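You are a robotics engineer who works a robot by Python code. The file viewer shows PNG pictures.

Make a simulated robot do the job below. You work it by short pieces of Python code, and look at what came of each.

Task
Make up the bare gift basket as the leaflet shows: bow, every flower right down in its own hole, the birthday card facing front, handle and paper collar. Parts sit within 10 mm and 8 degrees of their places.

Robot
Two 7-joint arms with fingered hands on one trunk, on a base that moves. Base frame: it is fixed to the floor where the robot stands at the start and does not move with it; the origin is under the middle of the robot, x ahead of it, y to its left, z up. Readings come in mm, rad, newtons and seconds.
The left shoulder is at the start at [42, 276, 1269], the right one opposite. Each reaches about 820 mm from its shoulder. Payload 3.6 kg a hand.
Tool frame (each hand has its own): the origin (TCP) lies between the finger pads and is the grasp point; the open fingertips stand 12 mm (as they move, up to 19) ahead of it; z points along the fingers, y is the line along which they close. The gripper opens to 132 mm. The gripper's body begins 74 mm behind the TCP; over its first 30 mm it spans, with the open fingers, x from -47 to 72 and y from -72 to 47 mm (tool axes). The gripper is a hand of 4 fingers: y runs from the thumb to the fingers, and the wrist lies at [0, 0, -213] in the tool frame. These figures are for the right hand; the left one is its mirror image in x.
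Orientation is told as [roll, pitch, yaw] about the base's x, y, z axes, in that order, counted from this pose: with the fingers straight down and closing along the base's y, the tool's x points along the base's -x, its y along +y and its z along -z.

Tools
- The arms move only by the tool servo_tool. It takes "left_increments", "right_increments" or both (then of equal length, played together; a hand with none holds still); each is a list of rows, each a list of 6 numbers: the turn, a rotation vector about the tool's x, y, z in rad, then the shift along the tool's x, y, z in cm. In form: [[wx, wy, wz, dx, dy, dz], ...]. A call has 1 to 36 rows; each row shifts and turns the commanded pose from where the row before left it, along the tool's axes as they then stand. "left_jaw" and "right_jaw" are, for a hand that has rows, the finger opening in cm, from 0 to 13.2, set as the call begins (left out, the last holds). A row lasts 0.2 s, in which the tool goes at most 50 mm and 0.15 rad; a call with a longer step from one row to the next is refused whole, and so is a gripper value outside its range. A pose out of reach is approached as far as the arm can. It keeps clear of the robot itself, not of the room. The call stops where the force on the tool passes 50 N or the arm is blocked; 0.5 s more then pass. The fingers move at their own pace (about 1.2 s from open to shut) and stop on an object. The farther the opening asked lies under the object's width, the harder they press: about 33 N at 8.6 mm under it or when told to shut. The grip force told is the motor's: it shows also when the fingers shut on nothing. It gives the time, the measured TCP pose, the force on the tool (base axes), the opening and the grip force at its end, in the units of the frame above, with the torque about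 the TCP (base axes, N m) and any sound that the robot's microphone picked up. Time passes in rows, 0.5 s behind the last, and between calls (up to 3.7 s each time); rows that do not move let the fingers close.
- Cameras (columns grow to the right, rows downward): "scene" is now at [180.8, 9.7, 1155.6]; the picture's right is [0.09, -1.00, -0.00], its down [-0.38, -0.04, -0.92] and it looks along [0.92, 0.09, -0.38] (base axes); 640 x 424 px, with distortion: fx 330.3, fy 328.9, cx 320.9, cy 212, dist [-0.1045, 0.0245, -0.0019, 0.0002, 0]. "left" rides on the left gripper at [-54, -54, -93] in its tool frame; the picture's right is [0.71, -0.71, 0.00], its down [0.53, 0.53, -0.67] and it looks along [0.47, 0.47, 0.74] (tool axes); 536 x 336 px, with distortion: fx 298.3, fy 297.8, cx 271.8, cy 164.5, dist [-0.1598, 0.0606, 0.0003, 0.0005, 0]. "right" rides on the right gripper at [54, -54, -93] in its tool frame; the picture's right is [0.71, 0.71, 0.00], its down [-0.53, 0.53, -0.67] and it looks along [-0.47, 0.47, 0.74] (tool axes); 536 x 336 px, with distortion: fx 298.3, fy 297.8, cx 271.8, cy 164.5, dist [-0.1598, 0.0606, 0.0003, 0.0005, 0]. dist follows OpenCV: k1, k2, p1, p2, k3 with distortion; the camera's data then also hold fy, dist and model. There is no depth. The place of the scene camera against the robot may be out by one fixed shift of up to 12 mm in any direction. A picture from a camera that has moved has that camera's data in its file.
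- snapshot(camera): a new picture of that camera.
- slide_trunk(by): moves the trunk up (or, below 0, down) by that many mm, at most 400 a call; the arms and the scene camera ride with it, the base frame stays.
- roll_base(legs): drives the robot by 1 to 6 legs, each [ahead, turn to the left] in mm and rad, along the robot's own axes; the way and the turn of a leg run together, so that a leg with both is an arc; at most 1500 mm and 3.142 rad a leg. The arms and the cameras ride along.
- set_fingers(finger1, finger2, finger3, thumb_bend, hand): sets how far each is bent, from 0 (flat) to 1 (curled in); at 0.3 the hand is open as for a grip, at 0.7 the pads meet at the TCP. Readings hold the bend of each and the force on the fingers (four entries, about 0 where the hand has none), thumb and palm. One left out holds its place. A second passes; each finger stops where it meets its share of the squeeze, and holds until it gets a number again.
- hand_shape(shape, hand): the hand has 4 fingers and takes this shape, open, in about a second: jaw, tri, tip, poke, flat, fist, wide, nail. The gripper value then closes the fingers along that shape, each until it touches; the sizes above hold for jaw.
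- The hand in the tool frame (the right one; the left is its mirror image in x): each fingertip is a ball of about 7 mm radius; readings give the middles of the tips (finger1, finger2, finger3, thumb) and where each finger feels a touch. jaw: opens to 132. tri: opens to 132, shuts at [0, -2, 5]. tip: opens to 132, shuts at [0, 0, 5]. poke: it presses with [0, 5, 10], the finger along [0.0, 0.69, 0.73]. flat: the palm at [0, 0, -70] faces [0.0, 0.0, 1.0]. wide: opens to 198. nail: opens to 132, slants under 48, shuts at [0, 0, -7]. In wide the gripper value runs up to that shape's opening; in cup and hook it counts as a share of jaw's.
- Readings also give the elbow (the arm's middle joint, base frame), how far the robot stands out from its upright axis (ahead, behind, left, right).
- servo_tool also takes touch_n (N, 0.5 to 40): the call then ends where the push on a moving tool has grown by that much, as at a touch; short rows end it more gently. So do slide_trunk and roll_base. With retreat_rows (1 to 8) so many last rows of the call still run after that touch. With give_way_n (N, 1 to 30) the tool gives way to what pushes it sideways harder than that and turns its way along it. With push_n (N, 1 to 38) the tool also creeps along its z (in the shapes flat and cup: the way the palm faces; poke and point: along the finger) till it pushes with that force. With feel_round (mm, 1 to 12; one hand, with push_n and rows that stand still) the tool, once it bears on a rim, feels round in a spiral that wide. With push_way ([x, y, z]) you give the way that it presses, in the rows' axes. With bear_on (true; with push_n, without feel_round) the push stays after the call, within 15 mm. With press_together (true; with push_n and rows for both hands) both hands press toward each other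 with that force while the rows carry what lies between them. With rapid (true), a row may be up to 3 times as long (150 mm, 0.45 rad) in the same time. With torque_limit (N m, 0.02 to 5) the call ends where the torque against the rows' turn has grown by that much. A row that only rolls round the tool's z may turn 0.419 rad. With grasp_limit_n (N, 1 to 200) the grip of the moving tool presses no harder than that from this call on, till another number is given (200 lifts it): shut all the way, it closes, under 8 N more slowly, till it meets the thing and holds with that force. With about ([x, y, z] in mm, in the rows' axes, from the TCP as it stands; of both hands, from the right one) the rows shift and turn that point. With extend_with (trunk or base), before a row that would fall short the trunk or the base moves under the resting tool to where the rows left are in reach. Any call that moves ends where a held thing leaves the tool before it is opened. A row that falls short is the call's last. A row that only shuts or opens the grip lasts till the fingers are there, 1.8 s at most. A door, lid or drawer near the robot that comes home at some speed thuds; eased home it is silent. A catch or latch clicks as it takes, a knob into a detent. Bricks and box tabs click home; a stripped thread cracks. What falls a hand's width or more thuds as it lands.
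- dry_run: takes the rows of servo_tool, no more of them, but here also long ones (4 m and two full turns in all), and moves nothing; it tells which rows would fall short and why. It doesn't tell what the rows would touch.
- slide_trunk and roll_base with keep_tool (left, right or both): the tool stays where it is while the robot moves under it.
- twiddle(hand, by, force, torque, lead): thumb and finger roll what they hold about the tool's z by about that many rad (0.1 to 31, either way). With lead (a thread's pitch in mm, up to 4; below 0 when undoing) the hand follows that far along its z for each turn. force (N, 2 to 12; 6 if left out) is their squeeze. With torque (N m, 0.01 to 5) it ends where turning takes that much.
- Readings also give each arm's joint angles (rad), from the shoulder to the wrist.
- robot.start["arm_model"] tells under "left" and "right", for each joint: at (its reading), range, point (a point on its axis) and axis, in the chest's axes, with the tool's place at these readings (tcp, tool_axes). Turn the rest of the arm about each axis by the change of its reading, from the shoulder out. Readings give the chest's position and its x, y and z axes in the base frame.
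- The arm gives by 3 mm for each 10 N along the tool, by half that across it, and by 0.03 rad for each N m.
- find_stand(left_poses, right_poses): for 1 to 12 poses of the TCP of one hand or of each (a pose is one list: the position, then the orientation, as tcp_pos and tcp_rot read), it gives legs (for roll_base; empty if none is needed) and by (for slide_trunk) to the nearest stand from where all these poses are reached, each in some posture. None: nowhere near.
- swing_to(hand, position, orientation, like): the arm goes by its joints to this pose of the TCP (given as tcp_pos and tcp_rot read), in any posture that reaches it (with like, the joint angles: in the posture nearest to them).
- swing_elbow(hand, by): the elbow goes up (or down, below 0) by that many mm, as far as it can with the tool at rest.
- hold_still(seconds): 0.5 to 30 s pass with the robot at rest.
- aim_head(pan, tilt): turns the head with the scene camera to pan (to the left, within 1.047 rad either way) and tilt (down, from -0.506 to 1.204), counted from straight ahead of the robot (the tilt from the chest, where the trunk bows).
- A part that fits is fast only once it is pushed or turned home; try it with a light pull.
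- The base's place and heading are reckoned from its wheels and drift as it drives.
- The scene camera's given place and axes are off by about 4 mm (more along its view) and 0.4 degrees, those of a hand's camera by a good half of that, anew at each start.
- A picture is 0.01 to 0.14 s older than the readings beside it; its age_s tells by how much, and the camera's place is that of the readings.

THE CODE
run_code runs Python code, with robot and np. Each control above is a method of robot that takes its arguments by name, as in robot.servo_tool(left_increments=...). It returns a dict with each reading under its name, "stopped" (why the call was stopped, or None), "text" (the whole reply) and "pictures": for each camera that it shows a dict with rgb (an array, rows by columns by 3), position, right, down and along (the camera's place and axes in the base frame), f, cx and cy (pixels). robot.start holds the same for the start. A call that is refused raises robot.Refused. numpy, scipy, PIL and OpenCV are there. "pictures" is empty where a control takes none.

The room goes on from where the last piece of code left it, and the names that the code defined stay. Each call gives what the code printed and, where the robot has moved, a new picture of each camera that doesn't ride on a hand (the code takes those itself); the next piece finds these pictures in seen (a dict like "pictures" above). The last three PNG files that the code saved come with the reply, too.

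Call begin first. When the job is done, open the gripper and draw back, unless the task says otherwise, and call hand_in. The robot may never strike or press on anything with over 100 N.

Request:
begin()

```text
The code runs in /workdir/runs/start0.
time_s: 0.0
left_tcp_pos: [524.0, 238.2, 1211.9]
left_tcp_rot: [-0.002, 0.001, 0.001]
left_wrist_force: [-0.1, 0.3, 0.4]
left_ft_torque: [0.0, -0.01, -0.02]
left_width: 131.9
left_grasp_force: 0.0
left_shape: jaw
left_bend: [0.3, 0.3, 0.3, 0.3]
left_finger forces: [0.0, 0.1, 0.0, 0.0, 0.0, 0.0]
left_fingertips: [[-72.7, 0.0, 5.1], [0.7, 72.7, 5.2], [73.4, 0.3, 5.4], [-0.4, -73.1, 4.6]]
left_joint angles: [1.602, 0.892, -1.049, 1.326, -1.452, 1.887, -0.763]
left_elbow: [314.2, 418.0, 1333.4]
right_tcp_pos: [406.5, -103.1, 1212.8]
right_tcp_rot: [-0.001, 0.002, 0.0]
right_wrist_force: [0.3, 0.4, 0.2]
right_ft_torque: [0.02, 0.02, 0.01]
right_width: 132.1
right_grasp_force: 0.0
right_shape: jaw
right_bend: [0.3, 0.3, 0.3, 0.3]
right_finger forces: [0.0, 0.0, 0.1, 0.0, 0.0, 0.1]
right_fingertips: [[71.7, 0.4, 5.3], [-0.2, 72.3, 4.7], [-72.3, 0.7, 5.7], [0.1, -72.4, 5.2]]
right_joint angles: [1.991, 0.846, -1.47, 1.744, -1.07, 1.524, 2.847]
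right_elbow: [297.5, -370.2, 1429.4]
trunk travel left (down, up): [-525.0, 151.0]
robot x, y, heading: [-0.6, -1.1, -0.001]
stands out: [606.0, 253.0, 487.0, 434.0]
chest position: [2.8, -0.3, 1248.2]
chest axes: [[1.0, -0.0001, -0.0076], [0.0001, 1.0, 0.0], [0.0076, 0.0, 1.0]]
head pan, tilt: [0.093, 0.394]
at 0 s; pictures: scene
```

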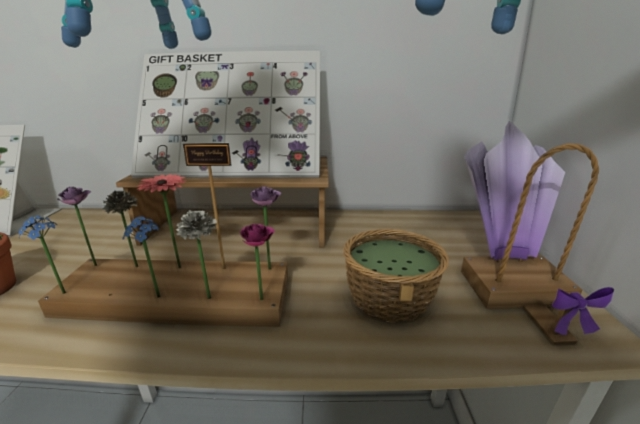

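```python
from PIL import Image
import cv2, json
print(robot.start.keys())
print(robot.start['arm_model'])
def save(pic, name, scale=2, crop=None):
    im = pic['rgb'] if isinstance(pic, dict) else pic
    im = np.asarray(im)
    if crop is not None:
        x0,y0,x1,y1 = crop
        im = im[y0:y1, x0:x1]
    im = cv2.resize(im, None, fx=scale, fy=scale, interpolation=cv2.INTER_CUBIC)
    Image.fromarray(im).save(name)
r = robot.snapshot(camera='scene'); sc = r['pictures']['scene']
print({k:v for k,v in sc.items() if k!='rgb'})
save(sc,'a.png',5,(120,40,340,190))
r = robot.snapshot(camera='left'); save(r['pictures']['left'],'l.png',2)
print({k:v for k,v in r['pictures']['left'].items() if k!='rgb'})
r = robot.snapshot(camera='right'); save(r['pictures']['right'],'r.png',2)
print(r['text'])
```

```text
dict_keys(['stopped', 'text', 'time_s', 'left_tcp_pos', 'left_tcp_rot', 'left_wrist_force', 'left_ft_torque', 'left_width', 'left_grasp_force', 'left_shape', 'left_bend', 'left_finger forces', 'left_fingertips', 'left_joint angles', 'left_elbow', 'right_tcp_pos', 'right_tcp_rot', 'right_wrist_force', 'right_ft_torque', 'right_width', 'right_grasp_force', 'right_shape', 'right_bend', 'right_finger forces', 'right_fingertips', 'right_joint angles', 'right_elbow', 'trunk travel left (down, up)', 'robot x, y, heading', 'stands out', 'chest position', 'chest axes', 'head pan, tilt', 'pictures', 'arm_model'])
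{'left': {'at': [1.60204, 0.89169, -1.04859, 1.32645, -1.45229, 1.88705, -0.76219], 'range': [[-1.15192, 2.96706], [-0.40143, 2.56563], [-2.56563, 2.56563], [0.03491, 2.51327], [-2.86234, 2.86234], [-2.00713, 2.00713], [-3.00197, 3.00197]], 'point': [[18.8, 214.6, 1.5], [38.8, 276.5, 21.3], [116.5, 325.6, 39.2], [311.2, 415.8, 88.9], [391.7, 373.3, 121.4], [519.8, 238.7, 183.4], [520.2, 238.7, 128.4]], 'axis': [[0.0003, -0.9553, -0.2955], [-0.0322, -0.2954, 0.9548], [-0.8294, -0.5252, -0.1904], [0.306, -0.1421, -0.9414], [-0.654, 0.6872, -0.3163], [0.7231, 0.6907, 0.0052], [-0.0076, 0.0004, 1.0]], 'slides': [False, False, False, False, False, False, False], 'tcp': [521.4, 238.6, -29.5], 'tool_axes': [[-1.0, -0.0003, -0.0076], [-0.0003, 1.0, -0.0004], [0.0076, -0.0004, -1.0]]}, 'right': {'at': [1.9909, 0.84718, -1.46992, 1.74323, -1.06901, 1.52332, 2.84576], 'range': [[-1.15192, 2.96706], [-0.40143, 2.56563], [-2.56563, 2.56563], [0.03491, 2.51327], [-2.86234, 2.86234], [-2.00713, 2.00713], [-3.00197, 3.00197]], 'point': [[18.8, -214.6, 1.5], [37.1, -274.3, 28.6], [110.0, -311.2, 74.2], [292.8, -371.0, 181.7], [344.2, -289.7, 191.7], [401.3, -102.6, 182.9], [401.7, -102.6, 127.9]], 'axis': [[-0.0003, -0.9553, 0.2955], [0.4087, -0.2698, -0.8719], [0.7792, -0.3942, 0.4872], [-0.4545, 0.18, 0.8724], [0.2915, 0.9555, -0.0453], [-0.9566, 0.2915, -0.0072], [0.0075, 0.0, -1.0]], 'slides': [False, False, False, False, False, False, False], 'tcp': [402.9, -102.6, -30.0], 'tool_axes': [[-1.0, 0.0, -0.0075], [0.0, 1.0, 0.0], [0.0075, 0.0, -1.0]]}}
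{'position': array([ 180.8,    9.7, 1155.6]), 'right': array([ 9.250e-02, -9.957e-01, -1.000e-04]), 'down': array([-0.383 , -0.0355, -0.9231]), 'along': array([ 0.9191,  0.0854, -0.3847]), 'f': 330.3, 'cx': 320.9, 'cy': 212.0, 'fy': 328.9, 'dist': array([-0.1045,  0.0245, -0.0019,  0.0002,  0.    ]), 'model': 'radial', 'age_s': 0.031}
{'position': array([ 580.1,  183.9, 1304.8]), 'right': array([-0.7071, -0.7071,  0.0016]), 'down': array([-0.5246,  0.5262,  0.6692]), 'along': array([-0.474 ,  0.4724, -0.7431]), 'f': 298.3, 'cx': 271.8, 'cy': 164.5, 'fy': 297.8, 'dist': array([-0.1598,  0.0606,  0.0003,  0.0005,  0.    ]), 'model': 'radial', 'age_s': 0.035}
taken
at 0 s; pictures: a.png, l.png, r.png
```

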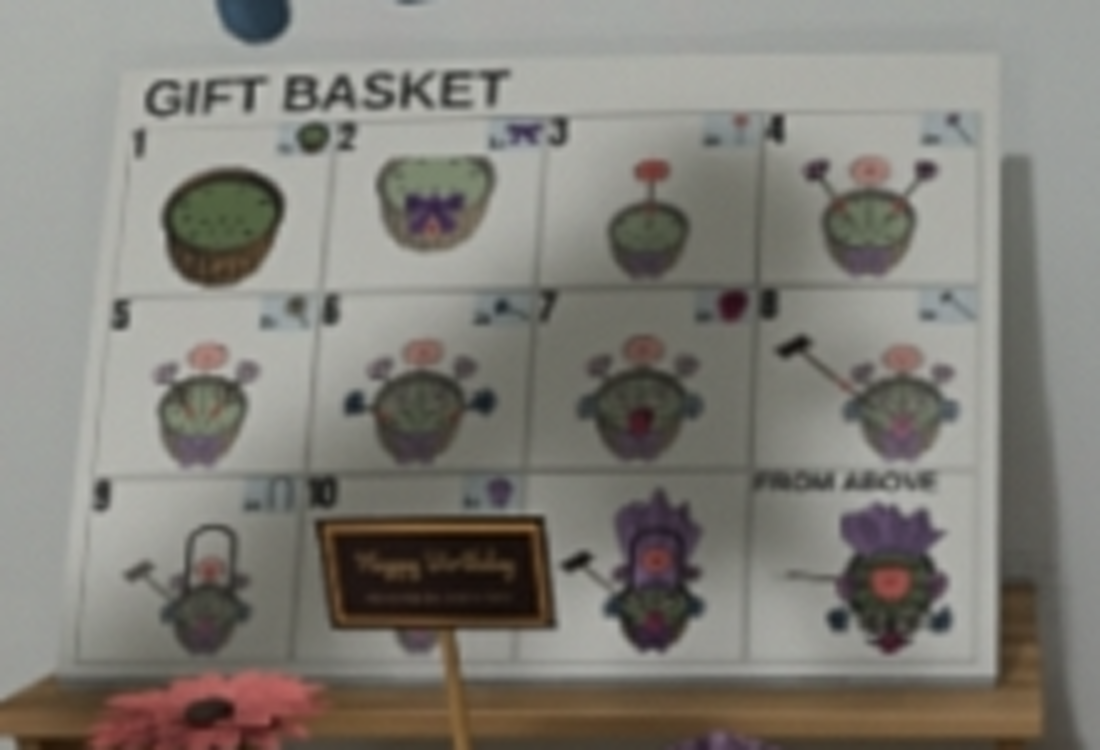

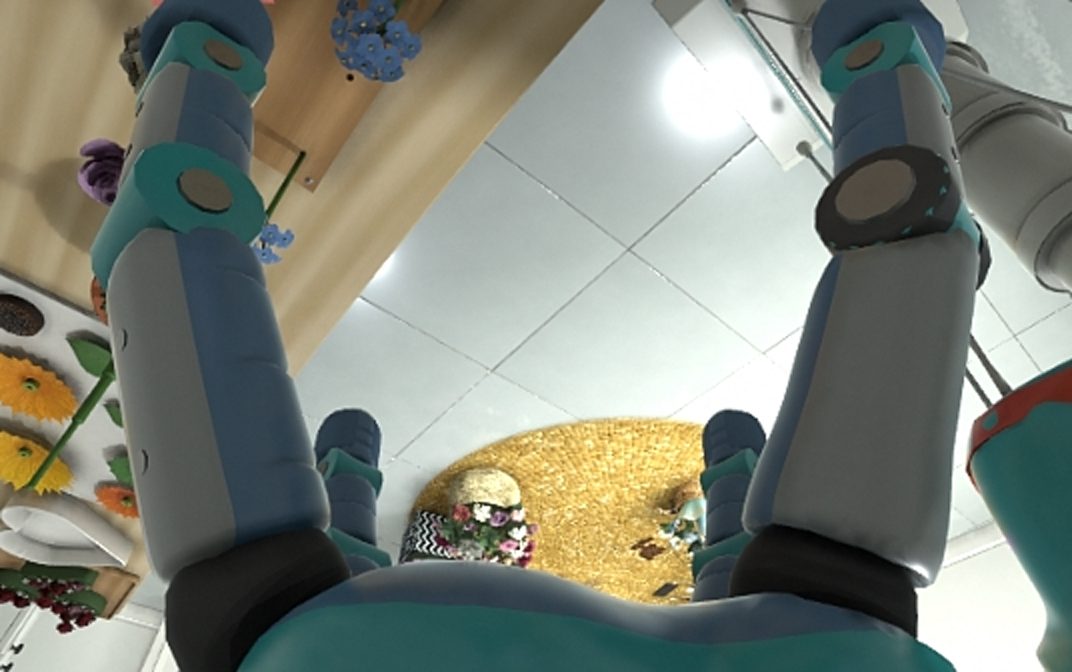

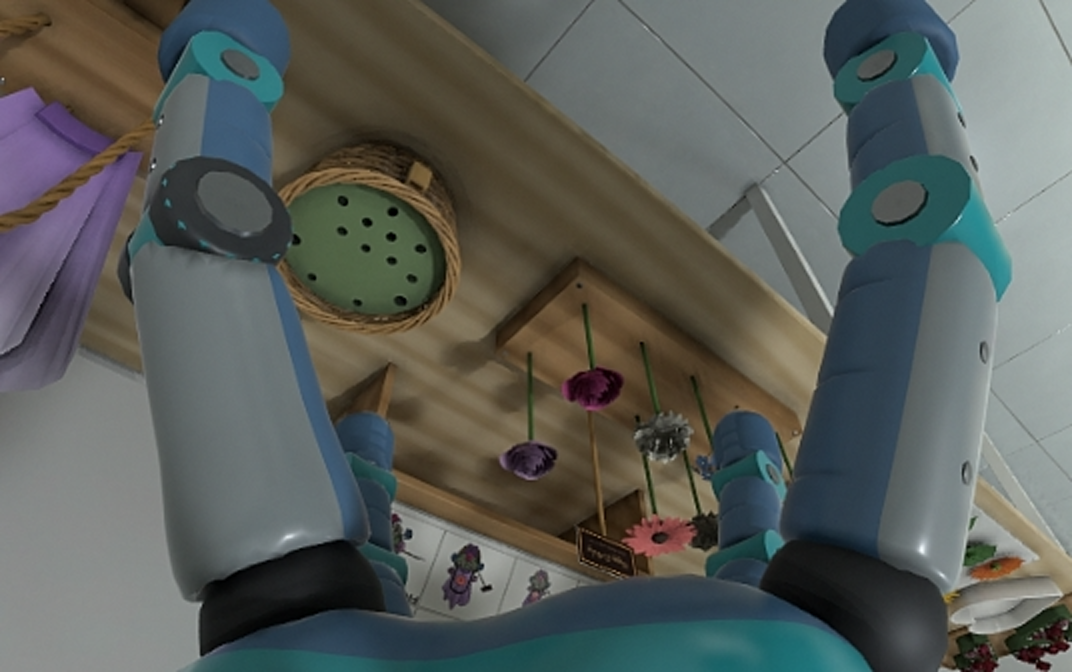

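```python
from scipy.spatial.transform import Rotation as Rot
np.set_printoptions(precision=3, suppress=True, linewidth=160)
R0 = np.array([[-1,0,0],[0,1,0],[0,0,-1.]])
def rpy2R(rpy): return Rot.from_euler('xyz', rpy).as_matrix() @ R0
def R2rpy(R): return Rot.from_matrix(R @ R0.T).as_euler('xyz')
def Kof(p): return np.array([[p['f'],0,p['cx']],[0,p.get('fy',p['f']),p['cy']],[0,0,1.]])
def Rcam(p):
    M = np.array([p['right'],p['down'],p['along']],float).T
    u,s,vt = np.linalg.svd(M); return u@vt
def ray(p,u,v):
    x = cv2.undistortPointsIter(np.array([[[u,v]]],float), Kof(p), np.array(p['dist'],float), None, None,(cv2.TERM_CRITERIA_COUNT|cv2.TERM_CRITERIA_EPS,100,1e-9))[0,0]
    d = Rcam(p) @ np.array([x[0],x[1],1.]); return np.array(p['position'],float), d/np.linalg.norm(d)
def proj(p,X):
    X = np.atleast_2d(np.array(X,float)); Xc = (X-np.array(p['position']))@Rcam(p)
    uv,_ = cv2.projectPoints(Xc.reshape(-1,1,3), np.zeros(3),np.zeros(3),Kof(p),np.array(p['dist'],float))
    return uv.reshape(-1,2)
def tri(obs):
    A=np.zeros((3,3));b=np.zeros(3);rs=[]
    for p,u,v in obs:
        o,d = ray(p,u,v); M=np.eye(3)-np.outer(d,d); A+=M;b+=M@o; rs.append((o,M))
    X=np.linalg.solve(A,b); return X,[round(float(np.linalg.norm(M@(X-o))),1) for o,M in rs]
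def onz(p,u,v,z):
    o,d=ray(p,u,v); return o+d*(z-o[2])/d[2]
def snap(c):
    return robot.snapshot(camera=c)['pictures'][c]
rp = snap('right')
sc0=sc; rp0=rp
print('magenta', tri([(sc,257,234),(rp,593/2,385/2)]))
print('stand corner FR top', tri([(sc,281,307),(rp,578/2,260/2)]))
print('magenta stem base', tri([(sc,261,300),(rp,585/2,303/2)]))
print('front clip', tri([(sc,406,293),(rp,420/2,177/2)]))
print('gerbera', tri([(sc,161,182),(rp,659/2,537/2)]))
print('card', tri([(sc,208,154),(rp,606/2,552/2)]))
save(sc,'a.png',4,(330,110,640,350))
save(sc,'b.png',4,(0,130,310,340))
```

```text
magenta (array([591.629, 142.391, 949.188]), [4.3, 4.3])
stand corner FR top (array([562.685, 102.587, 839.932]), [2.1, 2.1])
magenta stem base (array([596.41 , 147.069, 828.363]), [4.1, 4.1])
front clip (array([578.342, -71.912, 870.67 ]), [5.1, 5.1])
gerbera (array([664.169, 322.282, 999.633]), [3.8, 3.8])
card (array([ 664.754,  233.652, 1047.4  ]), [3.9, 3.9])
at 0 s; pictures: a.png, b.png
```

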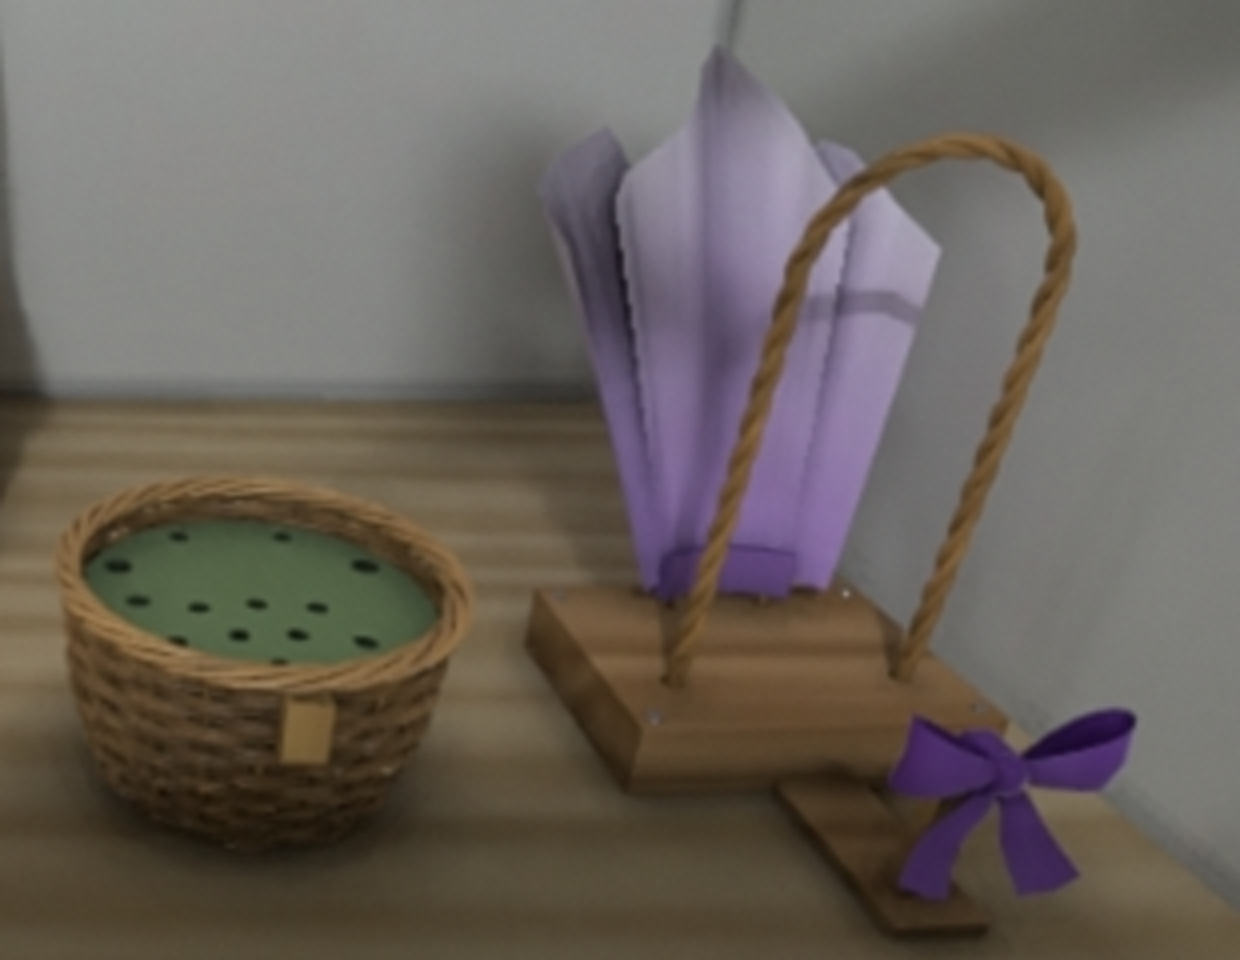

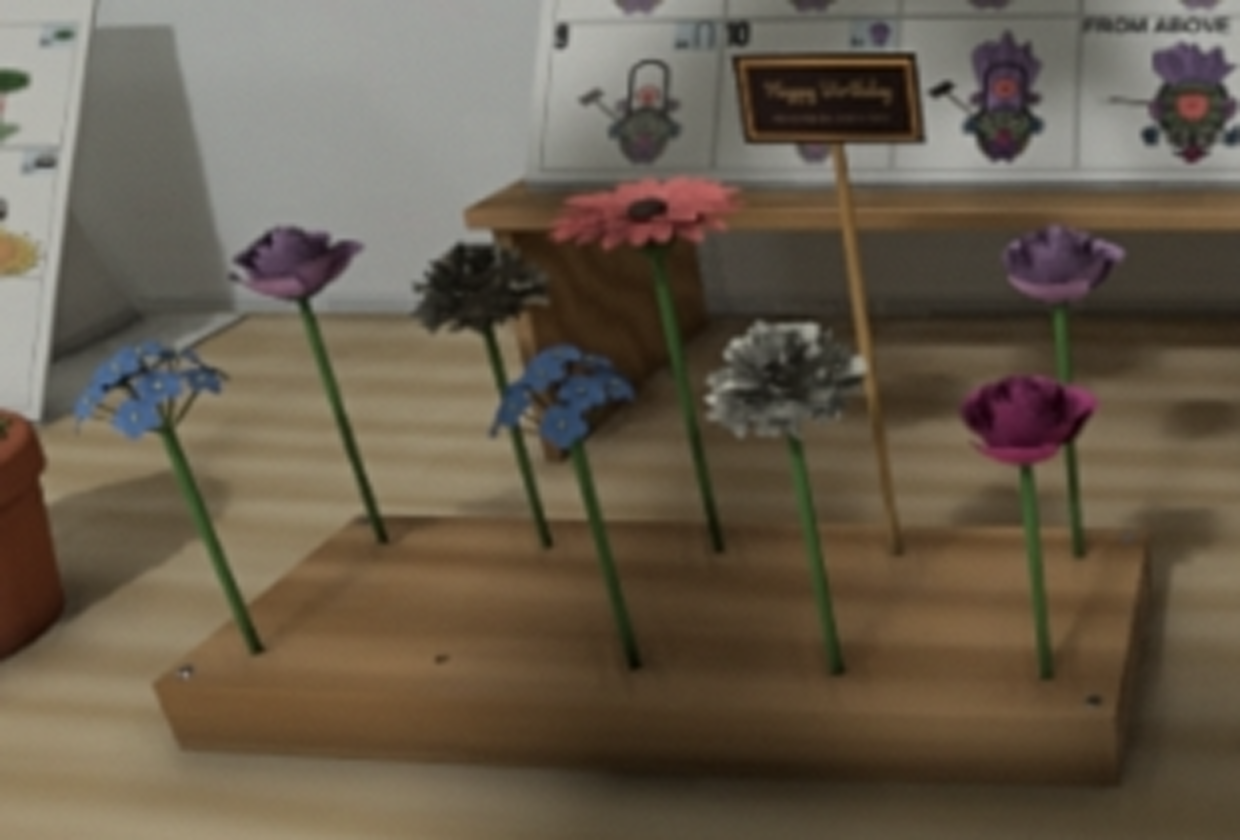

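```python
S = dict(robot.start)
LOG=[]
def upd(r):
    for k,v in r.items():
        if k!='pictures': S[k]=v
    return r
def pose(h): return np.array(S[h+'_tcp_pos'],float), rpy2R(S[h+'_tcp_rot'])
def mkrows(p0,Ra,p1,Rb,step=40.,ang=0.12,n=None):
    rv = Rot.from_matrix(Ra.T@Rb).as_rotvec()
    if n is None: n = int(max(1,np.ceil(np.linalg.norm(p1-p0)/step),np.ceil(np.linalg.norm(rv)/ang)))
    rows=[];R=Ra.copy();d=(np.array(p1)-p0)/n
    for i in range(n):
        rows.append(list(map(float,rv/n))+list(map(float,R.T@d/10))); R=R@Rot.from_rotvec(rv/n).as_matrix()
    return rows
def brief(h,r=None):
    print(h,'pos',np.round(S[h+'_tcp_pos'],1),'rot',np.round(S[h+'_tcp_rot'],3),'F',S[h+'_wrist_force'],'w',S[h+'_width'],'g',S[h+'_grasp_force'],'stopped:',S.get('stopped'))
def servo(h,rows,jaw=None,**kw):
    a={h+'_increments':rows}
    if jaw is not None: a[h+'_jaw']=jaw
    r=upd(robot.servo_tool(**a,**kw))
    for line in r['text'].split('\n'):
        if any(w in line.lower() for w in ['sound','thud','click','short','heard','crack']): print('  >>',line)
    return r
def goto(h,p,R=None,step=40.,ang=0.12,jaw=None,quiet=False,**kw):
    p0,Ra=pose(h)
    if R is None: R=Ra
    rows=mkrows(p0,Ra,np.array(p,float),R,step,ang)
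    for i in range(0,len(rows),36):
        r=servo(h,rows[i:i+36],jaw,**kw)
        if r['stopped']: break
    if not quiet:
        p1,R1=pose(h)
        print(h,'at',np.round(p1,1),'err',np.round(p1-p,1),'angerr',round(np.degrees(np.linalg.norm(Rot.from_matrix(R.T@R1).as_rotvec())),2),'F',S[h+'_wrist_force'],'w',S[h+'_width'],'stop',r['stopped'])
    return r
def dry(h,p,R,frm=None):
    p0,Ra=pose(h)
    rows=[]
    pts = p if isinstance(R,list) else [p]
    Rs = R if isinstance(R,list) else [R]
    for pp,RR in zip(pts,Rs):
        rows+=mkrows(p0,Ra,np.array(pp,float),RR,step=150,ang=0.5); p0,Ra=np.array(pp,float),RR
    r=robot.dry_run(**{h+'_increments':rows}); print(r['text']); return r
CAM={}
for h in ['left','right']:
    pic=snap(h); p,R=pose(h)
    CAM[h]=(R.T@(pic['position']-p), R.T@Rcam(pic)); print(h,CAM[h])
def tool_for_cam(h,cpos,target,up_hint):
    # up_hint: world direction that should be picture-down
    a=np.array(target,float)-cpos; a/=np.linalg.norm(a)
    d=np.array(up_hint,float); d=d-a*(d@a); d/=np.linalg.norm(d)
    Rc=np.array([np.cross(d,a),d,a]).T
    R=Rc@CAM[h][1].T
    return np.array(cpos,float)-R@CAM[h][0], R
for nm,uv in dict(TL=(144,54),TR=(320,51),BL=(131,175),BR=(319,176)).items():
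    o,d=ray(sc,*uv); print(nm,[ (o+d*(x-o[0])/d[0]).round() for x in (780,830,880)])
print(tri([(sc,251,157),(rp,461/2,575/2)]), tri([(sc,162,158),(rp,538/2,590/2)]), tri([(sc,211,160),(rp,538/2,590/2)]))
print(tri([(sc,297,155),(rp,398/2,537/2)]))
```

```text
left (array([-55.953, -54.542, -92.847]), array([[ 0.708,  0.525,  0.473],
       [-0.706,  0.525,  0.474],
       [ 0.001, -0.67 ,  0.743]]))
right (array([ 54.186, -52.893, -93.139]), array([[ 0.708, -0.525, -0.473],
       [ 0.706,  0.526,  0.473],
       [ 0.   , -0.669,  0.744]]))
TL [array([ 780.,  385., 1201.]), array([ 830.,  417., 1205.]), array([ 880.,  448., 1209.])]
TR [array([ 780.,   67., 1197.]), array([ 830.,   72., 1201.]), array([ 880.,   76., 1204.])]
BL [array([780., 460., 972.]), array([830., 498., 957.]), array([880., 535., 942.])]
BR [array([780.,  69., 979.]), array([830.,  74., 964.]), array([880.,  79., 949.])]
(array([880.025, 234.453, 994.911]), [7.2, 7.2]) (array([954.548, 464.964, 948.042]), [30.2, 30.2]) (array([ 830.939,  308.179, 1001.506]), [10.1, 10.1])
(array([ 840.961,  123.356, 1007.949]), [4.8, 4.8])
at 0 s; pictures: none, as the robot has not moved
```

```python
print([onz(sc,u,v,800).round() for u,v in [(20,368),(320,378),(600,368)]])
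r=upd(robot.aim_head(pan=0.0,tilt=1.1)); print(r['text'])
p=snap('scene'); save(p,'a.png',2)
r=upd(robot.aim_head(pan=-0.6,tilt=0.6))
p=snap('scene'); save(p,'b.png',2)
r=upd(robot.aim_head(pan=0.6,tilt=0.5))
p=snap('scene'); save(p,'c.png',2)
r=upd(robot.aim_head(pan=0.0,tilt=0.5))
```

```text
[array([435., 447., 800.]), array([477.,  38., 800.]), array([ 511., -341.,  800.])]
time_s: 1.5
left_tcp_pos: [524.2, 238.1, 1211.9]
left_tcp_rot: [-0.002, 0.001, 0.001]
left_wrist_force: [0.3, -0.2, 0.4]
left_ft_torque: [-0.04, 0.02, -0.04]
left_width: 131.9
left_grasp_force: 0.1
left_shape: jaw
left_bend: [0.3, 0.3, 0.3, 0.3]
left_finger forces: [0.0, 0.0, 0.1, 0.1, 0.0, 0.0]
left_fingertips: [[-72.7, 0.0, 5.1], [0.7, 72.7, 5.2], [73.4, 0.3, 5.4], [-0.4, -73.1, 4.6]]
left_joint angles: [1.602, 0.89, -1.049, 1.325, -1.452, 1.888, -0.763]
left_elbow: [315.0, 417.1, 1332.1]
right_tcp_pos: [407.2, -102.7, 1212.0]
right_tcp_rot: [-0.001, 0.002, 0.0]
right_wrist_force: [0.4, 0.1, 0.0]
right_ft_torque: [-0.03, -0.01, 0.04]
right_width: 132.1
right_grasp_force: 0.1
right_shape: jaw
right_bend: [0.3, 0.3, 0.3, 0.3]
right_finger forces: [0.0, 0.0, 0.1, 0.0, 0.0, 0.0]
right_fingertips: [[71.7, 0.4, 5.3], [-0.2, 72.3, 4.7], [-72.3, 0.7, 5.7], [0.1, -72.4, 5.2]]
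right_joint angles: [1.99, 0.846, -1.471, 1.744, -1.07, 1.522, 2.845]
right_elbow: [297.5, -370.2, 1429.4]
trunk travel left (down, up): [-525.0, 151.0]
robot x, y, heading: [-0.6, -1.1, -0.001]
stands out: [606.0, 253.0, 487.0, 434.0]
chest position: [2.8, -0.3, 1248.2]
chest axes: [[1.0, -0.0001, -0.0076], [0.0001, 1.0, 0.0], [0.0076, 0.0, 1.0]]
head pan, tilt: [0.0, 1.1]
at 6 s; pictures: scene, a.png, b.png, c.png
```

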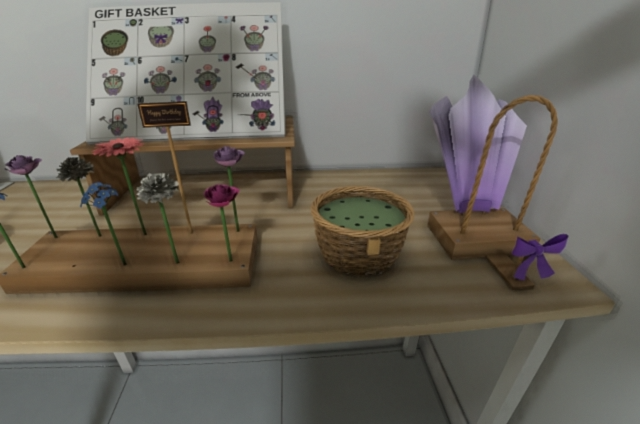

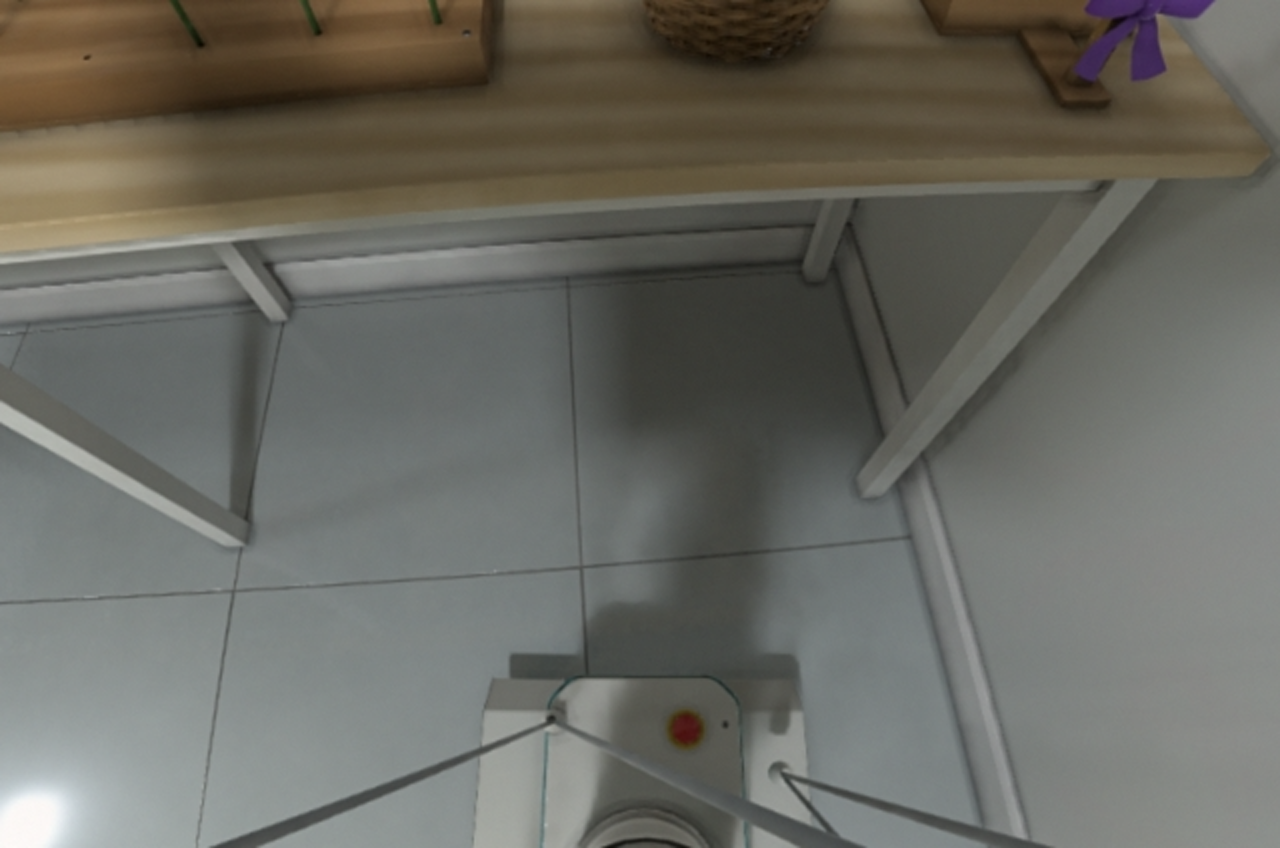

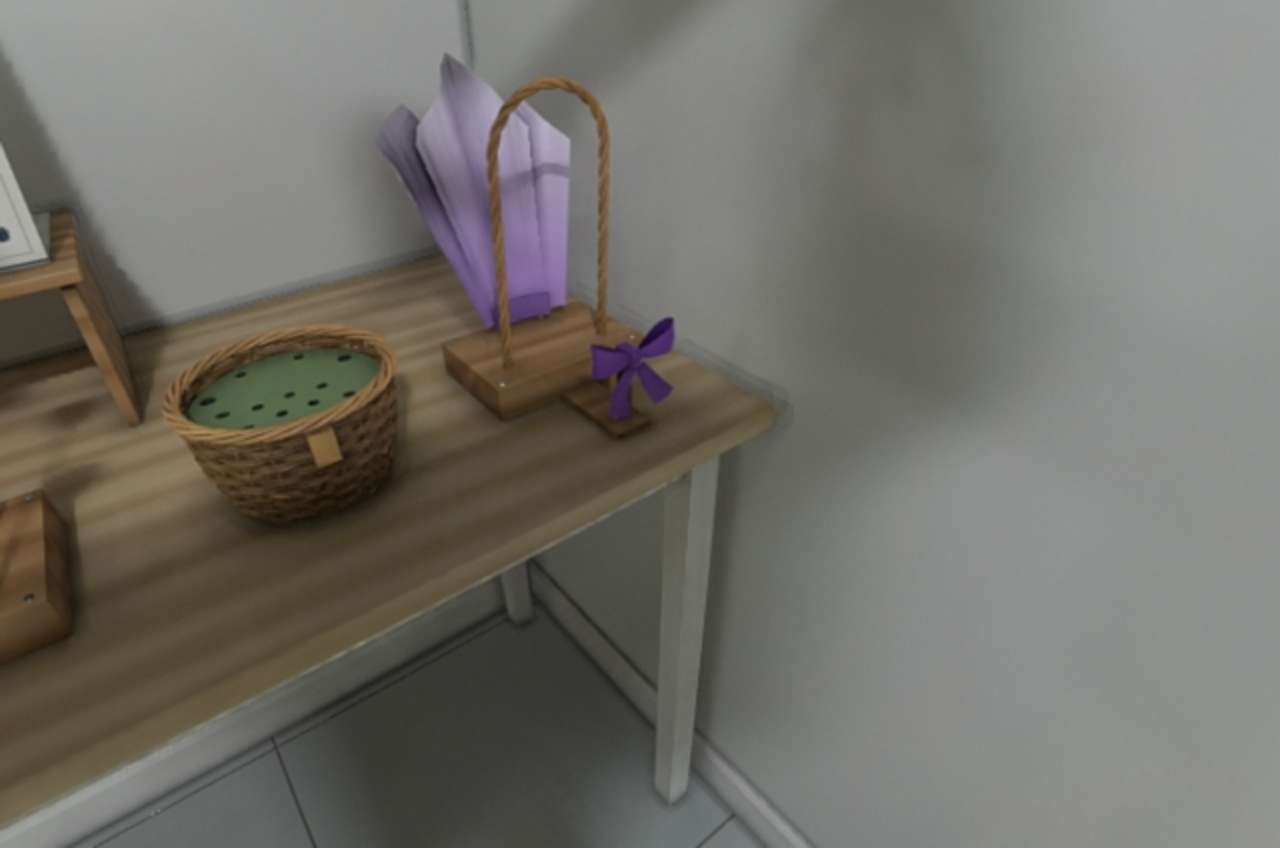

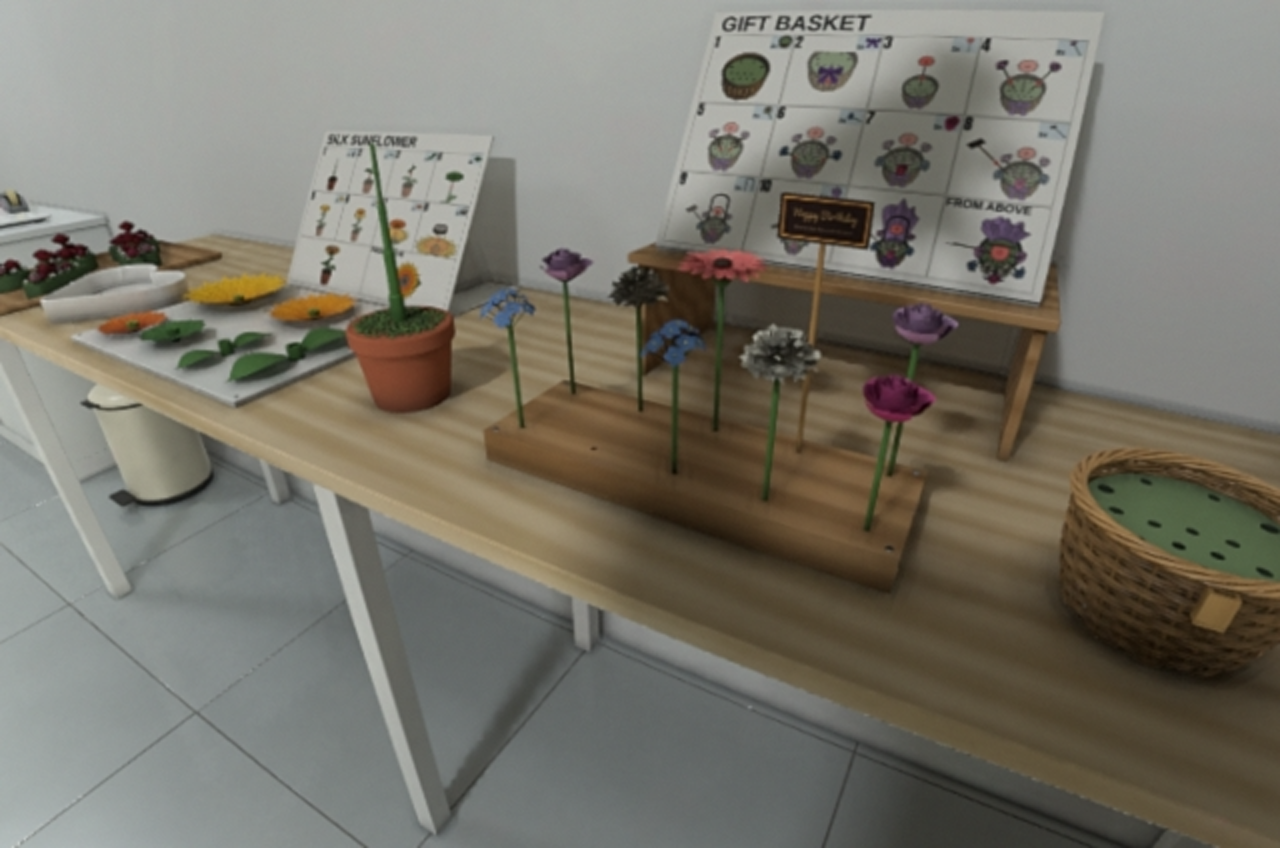

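```python
s1=seen['scene']
r=upd(robot.aim_head(pan=0.0,tilt=1.1)); sd=snap('scene')
print('base front', [onz(sd,u/2,v/2,z).round() for u,v in [(492,680),(800,680)] for z in (200,300)])
print('legs', [onz(sd,u/2,v/2,0).round() for u,v in [(235,545),(872,497),(815,280),(275,320)]])
print('wall foot', [onz(sd,u/2,v/2,0).round() for u,v in [(985,845),(910,540),(838,275)]])
print('wall skirting top', [onz(sd,u/2,v/2,80).round() for u,v in [(1025,835),(928,465),(850,228)]])
print('corner', tri([(s1,612,301),(sd,1272/2,150/2)]), onz(s1,612,301,800), onz(sd,1272/2,150/2,800))
r=upd(robot.aim_head(pan=0.0,tilt=0.5))
print([onz(s1,u,v,800).round() for u,v in [(480,170),(612,301),(310,170),(540,235)]])
```

```text
base front [array([226., 193., 200.]), array([217., 171., 300.]), array([ 226., -204.,  200.]), array([ 217., -181.,  300.])]
legs [array([458., 718.,   0.]), array([ 553., -409.,    0.]), array([1041., -365.,    0.]), array([943., 767.,   0.])]
wall foot [array([  -2., -506.,    0.]), array([ 472., -465.,    0.]), array([1056., -417.,    0.])]
wall skirting top [array([  19., -529.,   80.]), array([ 580., -486.,   80.]), array([1114., -430.,   80.])]
corner (array([ 544.489, -482.835,  774.226]), [3.5, 3.5]) [ 520.242 -445.77   800.   ] [ 511.117 -447.239  800.   ]
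[array([1062., -464.,  800.]), array([ 520., -446.,  800.]), array([1055.,   31.,  800.]), array([ 710., -438.,  800.])]
at 9 s; pictures: scene
```

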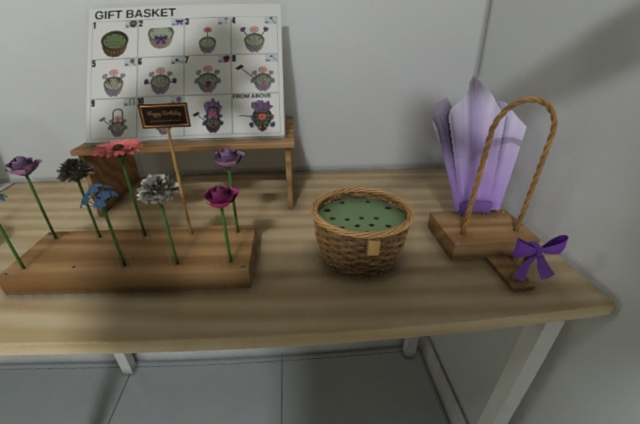

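```python
r=upd(robot.roll_base(legs=[[150,0.09]])); print(r['text'])
r=upd(robot.aim_head(pan=0.25,tilt=0.2))
s2=snap('scene'); save(s2,'a.png',2)
```

```text
time_s: 10.8
left_tcp_pos: [650.5, 287.6, 1213.3]
left_tcp_rot: [0.0, 0.0, 0.09]
left_wrist_force: [-0.4, 0.0, 1.0]
left_ft_torque: [-0.02, -0.07, 0.01]
left_width: 131.9
left_grasp_force: 0.0
left_shape: jaw
left_bend: [0.3, 0.3, 0.3, 0.3]
left_finger forces: [0.0, 0.0, 0.0, 0.0, 0.0, 0.1]
left_fingertips: [[-72.7, 0.0, 5.1], [0.7, 72.7, 5.2], [73.4, 0.3, 5.4], [-0.4, -73.1, 4.6]]
left_joint angles: [1.602, 0.892, -1.049, 1.325, -1.452, 1.888, -0.763]
left_elbow: [426.7, 447.9, 1332.5]
right_tcp_pos: [565.8, -62.8, 1212.6]
right_tcp_rot: [-0.001, 0.0, 0.091]
right_wrist_force: [0.3, -0.2, -0.3]
right_ft_torque: [-0.02, 0.01, 0.0]
right_width: 132.1
right_grasp_force: 0.0
right_shape: jaw
right_bend: [0.3, 0.3, 0.3, 0.3]
right_finger forces: [0.0, 0.0, 0.0, 0.0, 0.0, 0.0]
right_fingertips: [[71.7, 0.4, 5.3], [-0.2, 72.3, 4.7], [-72.3, 0.7, 5.7], [0.1, -72.4, 5.2]]
right_joint angles: [1.991, 0.846, -1.47, 1.744, -1.068, 1.524, 2.845]
right_elbow: [480.8, -340.0, 1427.0]
trunk travel left (down, up): [-525.0, 151.0]
robot x, y, heading: [152.8, 4.4, 0.086]
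stands out: [604.0, 250.0, 487.0, 434.0]
chest position: [151.8, 2.1, 1247.2]
chest axes: [[0.9959, 0.0901, -0.0065], [-0.0901, 0.9959, -0.0002], [0.0065, 0.0008, 1.0]]
head pan, tilt: [0.0, 0.497]
at 12 s; pictures: scene, a.png
```

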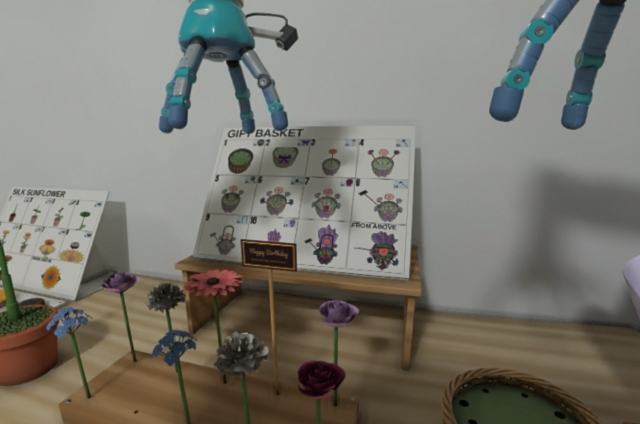

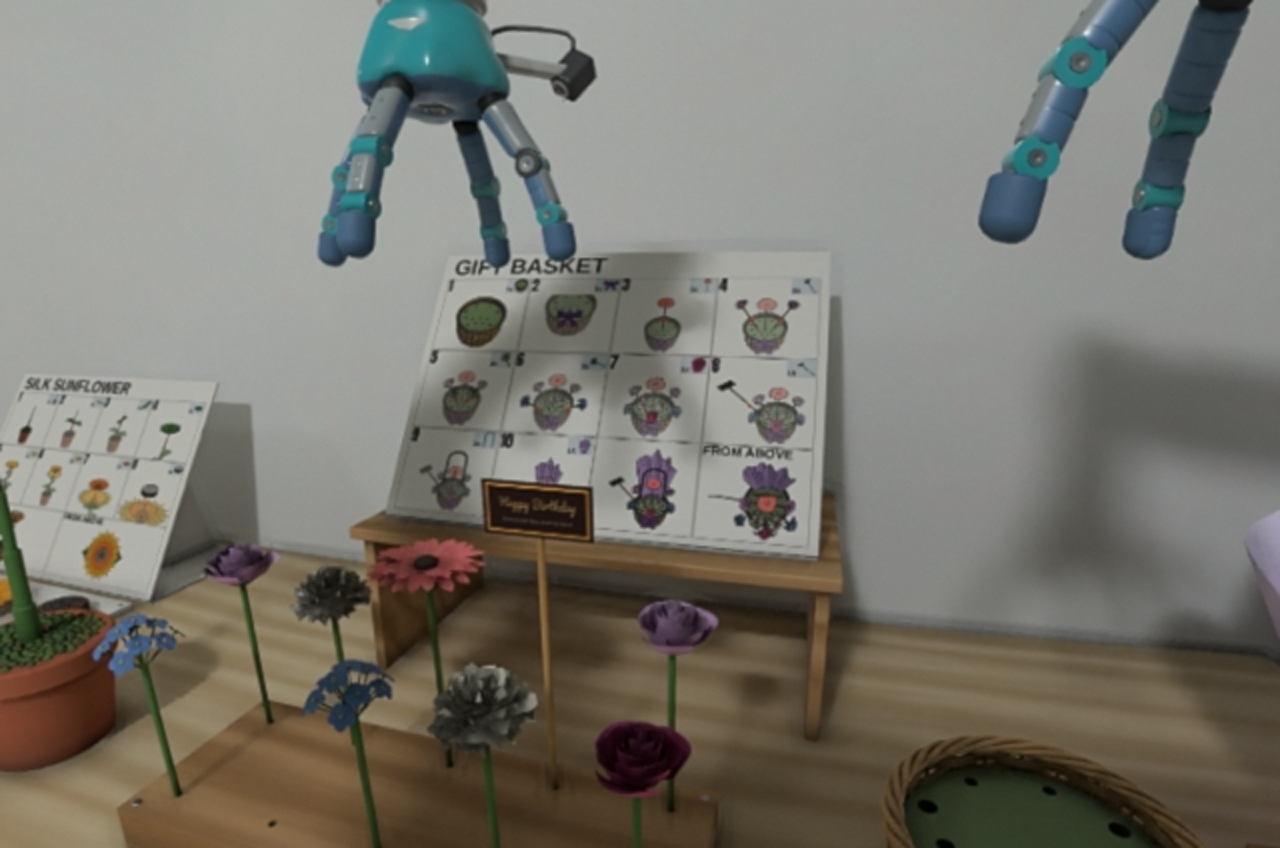

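```python
L={}
for nm,a,b in [('TL',(144,54),(448/2,257/2)),('TR',(320,51),(830/2,252/2)),('BL',(131,175),(387/2,515/2)),('BR',(319,176),(818/2,557/2))]:
    L[nm],e=tri([(sc,*a),(s2,*b)]); print(nm,L[nm],e)
print('cardtop',tri([(sc,229,144),(s2,592/2,486/2)]),tri([(sc,184,144),(s2,483/2,480/2)]))
hd=0.09
fw=np.array([np.cos(hd),np.sin(hd),0]); lf=np.array([-np.sin(hd),np.cos(hd),0]); up=np.array([0,0,1.])
for tgt in [np.array([900,290,1120.])]:
    for yaw in (0,0.3):
        a=Rot.from_euler('z',hd+yaw).apply([np.cos(0.35),0,-np.sin(0.35)])
        p,R=tool_for_cam('left',tgt-230*a,tgt,up); print(p,R2rpy(R)); dry('left',p,R)
```

```text
TL [ 967.04   502.475 1214.904] [0.9, 0.9]
TR [1061.659   93.839 1216.753] [0.1, 0.1]
BL [821.322 489.657 958.717] [1.8, 1.8]
BR [872.144  77.721 951.65 ] [0.4, 0.4]
cardtop (array([ 688.687,  204.953, 1055.693]), [0.5, 0.5]) (array([ 665.209,  269.225, 1059.794]), [0.0, 0.0])
[ 796.756  281.815 1153.371] [ 0.358  0.337 -2.203]
left hand would fall short: row 5 (row 5: joint 7 at its end (1 is at the shoulder); short by 9.0 mm and 0.14 rad; another posture of the arm reaches the last pose; with extend_with the robot looks for a place from which the rows are in reach)
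left fingertips at the last pose, as now bent (base frame): [[758.0, 227.0, 1127.0], [849.0, 235.0, 1175.0], [839.0, 338.0, 1175.0], [748.0, 330.0, 1127.0]]
[ 803.786  251.67  1153.371] [ 0.358  0.337 -1.903]
every row is in reach
left fingertips at the last pose, as now bent (base frame): [[783.0, 188.0, 1127.0], [867.0, 223.0, 1175.0], [828.0, 318.0, 1175.0], [743.0, 283.0, 1127.0]]
at 12 s; pictures: scene
```

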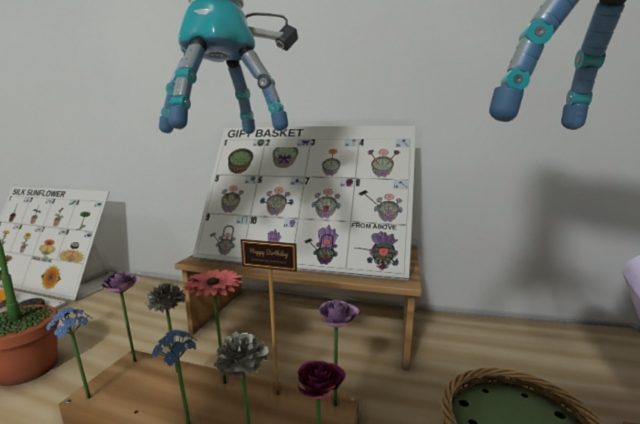

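```python
upd(robot.hand_shape(shape='wide',hand='left'))
tgt=np.array([925,290,1085.])
a=Rot.from_euler('z',hd+0.2).apply([np.cos(0.45),0,-np.sin(0.45)])
p,R=tool_for_cam('left',tgt-250*a,tgt,up); print(p)
goto('left',p,R)
lp1=snap('left'); save(np.rot90(lp1['rgb'],2).copy(),'a.png',3)
print(S['left_joint angles'],S['left_fingertips'])
```

```text
[ 811.872  257.418 1137.242]
  >> left hand out of reach, approached as far as the arm can: row 19 (row 19: joint 7 at its end (1 is at the shoulder); short by 6.0 mm and 0.07 rad)
left at [ 805.8  261.3 1143. ] err [-6.1  3.9  5.8] angerr 3.91 F [0.1, 0.7, 0.0] w 195.9 stop None
[1.733, 0.597, -1.545, 0.878, -1.548, 1.3, -3.004] [[-104.4, 0.2, -17.3], [0.7, 104.5, -17.6], [104.7, 0.5, -18.0], [-0.1, -105.5, -19.4]]
at 18 s; pictures: scene, a.png
```

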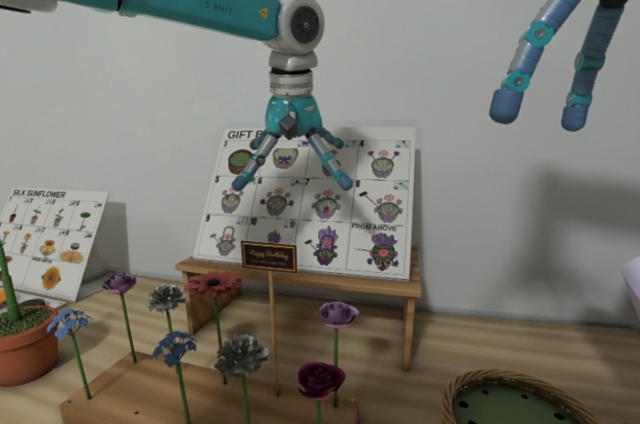

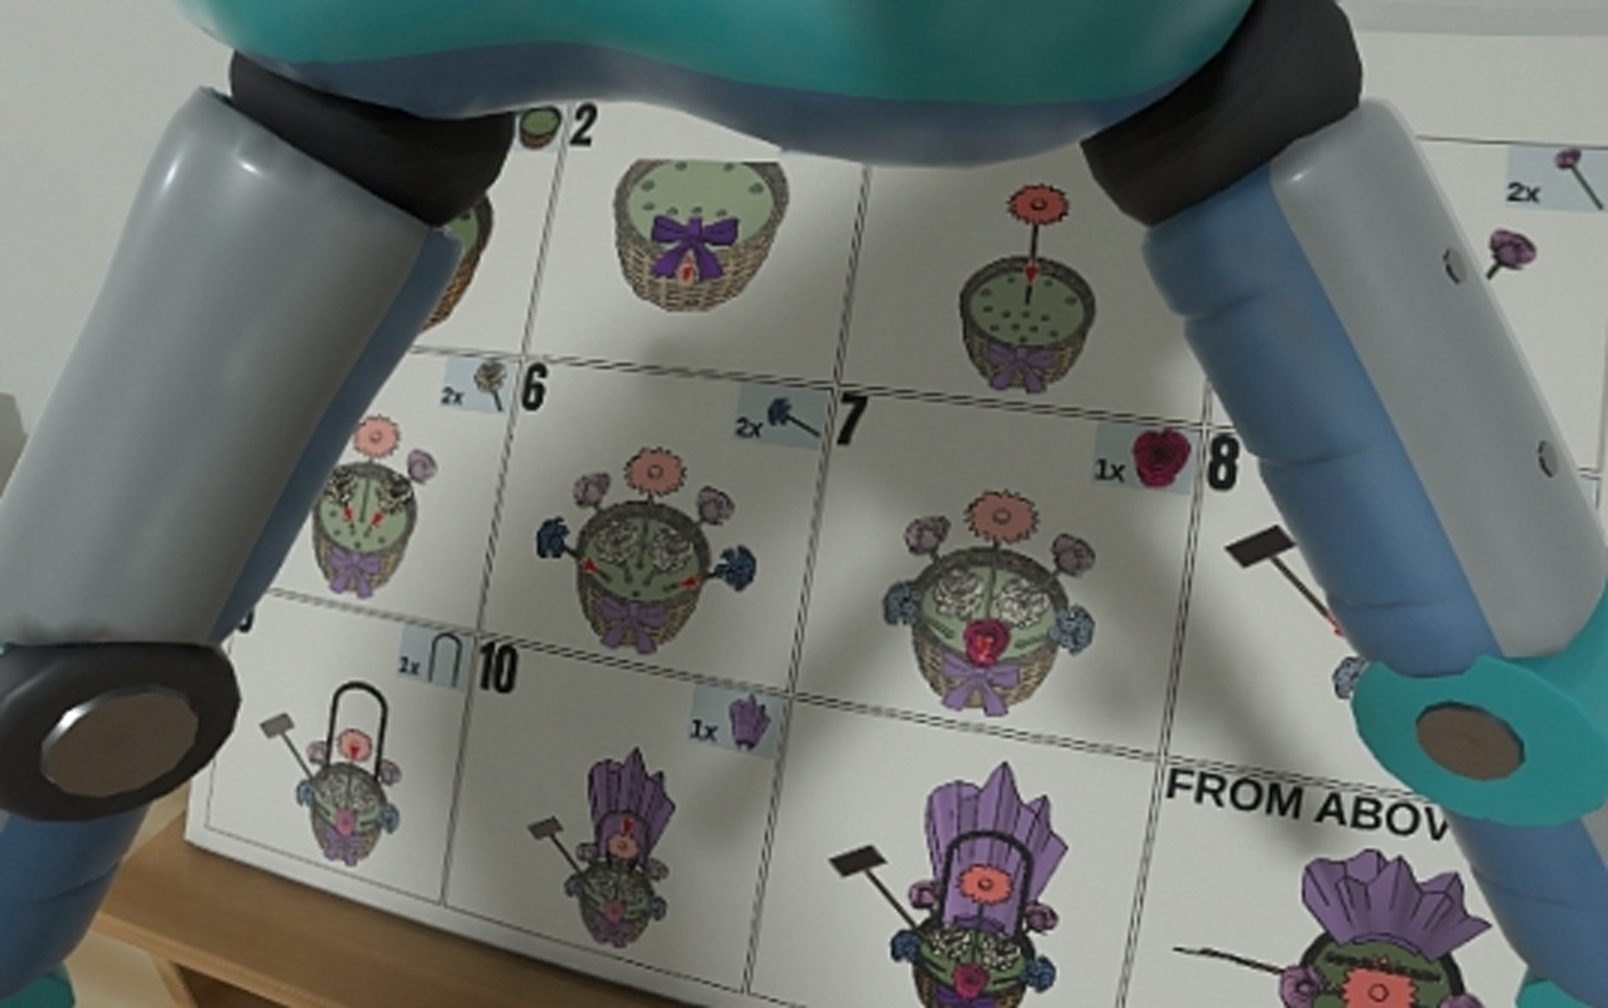

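```python
def unrot(u,v,s=3): return 535-((u+0.5)/s-0.5), 335-((v+0.5)/s-0.5)
def us(u,v,s=2,off=(0,0)): return (u+0.5)/s-0.5+off[0],(v+0.5)/s-0.5+off[1]
G=[]
for a,b in [((525,357),(516,352)),((838,388),(613,354)),((1203,425),(712,357)),((790,693),(598,436)),((1162,757),(700,442)),((478,632),(499,432)),((187,842),(387,515))]:
    X,e=tri([(lp1,*unrot(*a)),(s2,*us(*b))]); G.append(X); print(X,e)
G=np.array(G); c=G.mean(0); n=np.linalg.svd(G-c)[2][2]; n*=-np.sign(n[0]); print(c,n)
```

```text
[ 954.331  413.307 1111.618] [2.0, 2.0]
[ 970.449  305.42  1109.801] [0.8, 0.8]
[ 966.679  196.184 1112.747] [2.2, 2.2]
[ 907.707  297.022 1035.261] [1.0, 1.0]
[ 911.498  192.882 1037.381] [1.5, 1.5]
[ 899.922  404.69  1033.765] [1.5, 1.5]
[834.441 503.386 953.727] [2.9, 2.9]
[ 920.718  330.413 1056.328] [-0.795 -0.037  0.606]
at 18 s; pictures: none, as the robot has not moved
```

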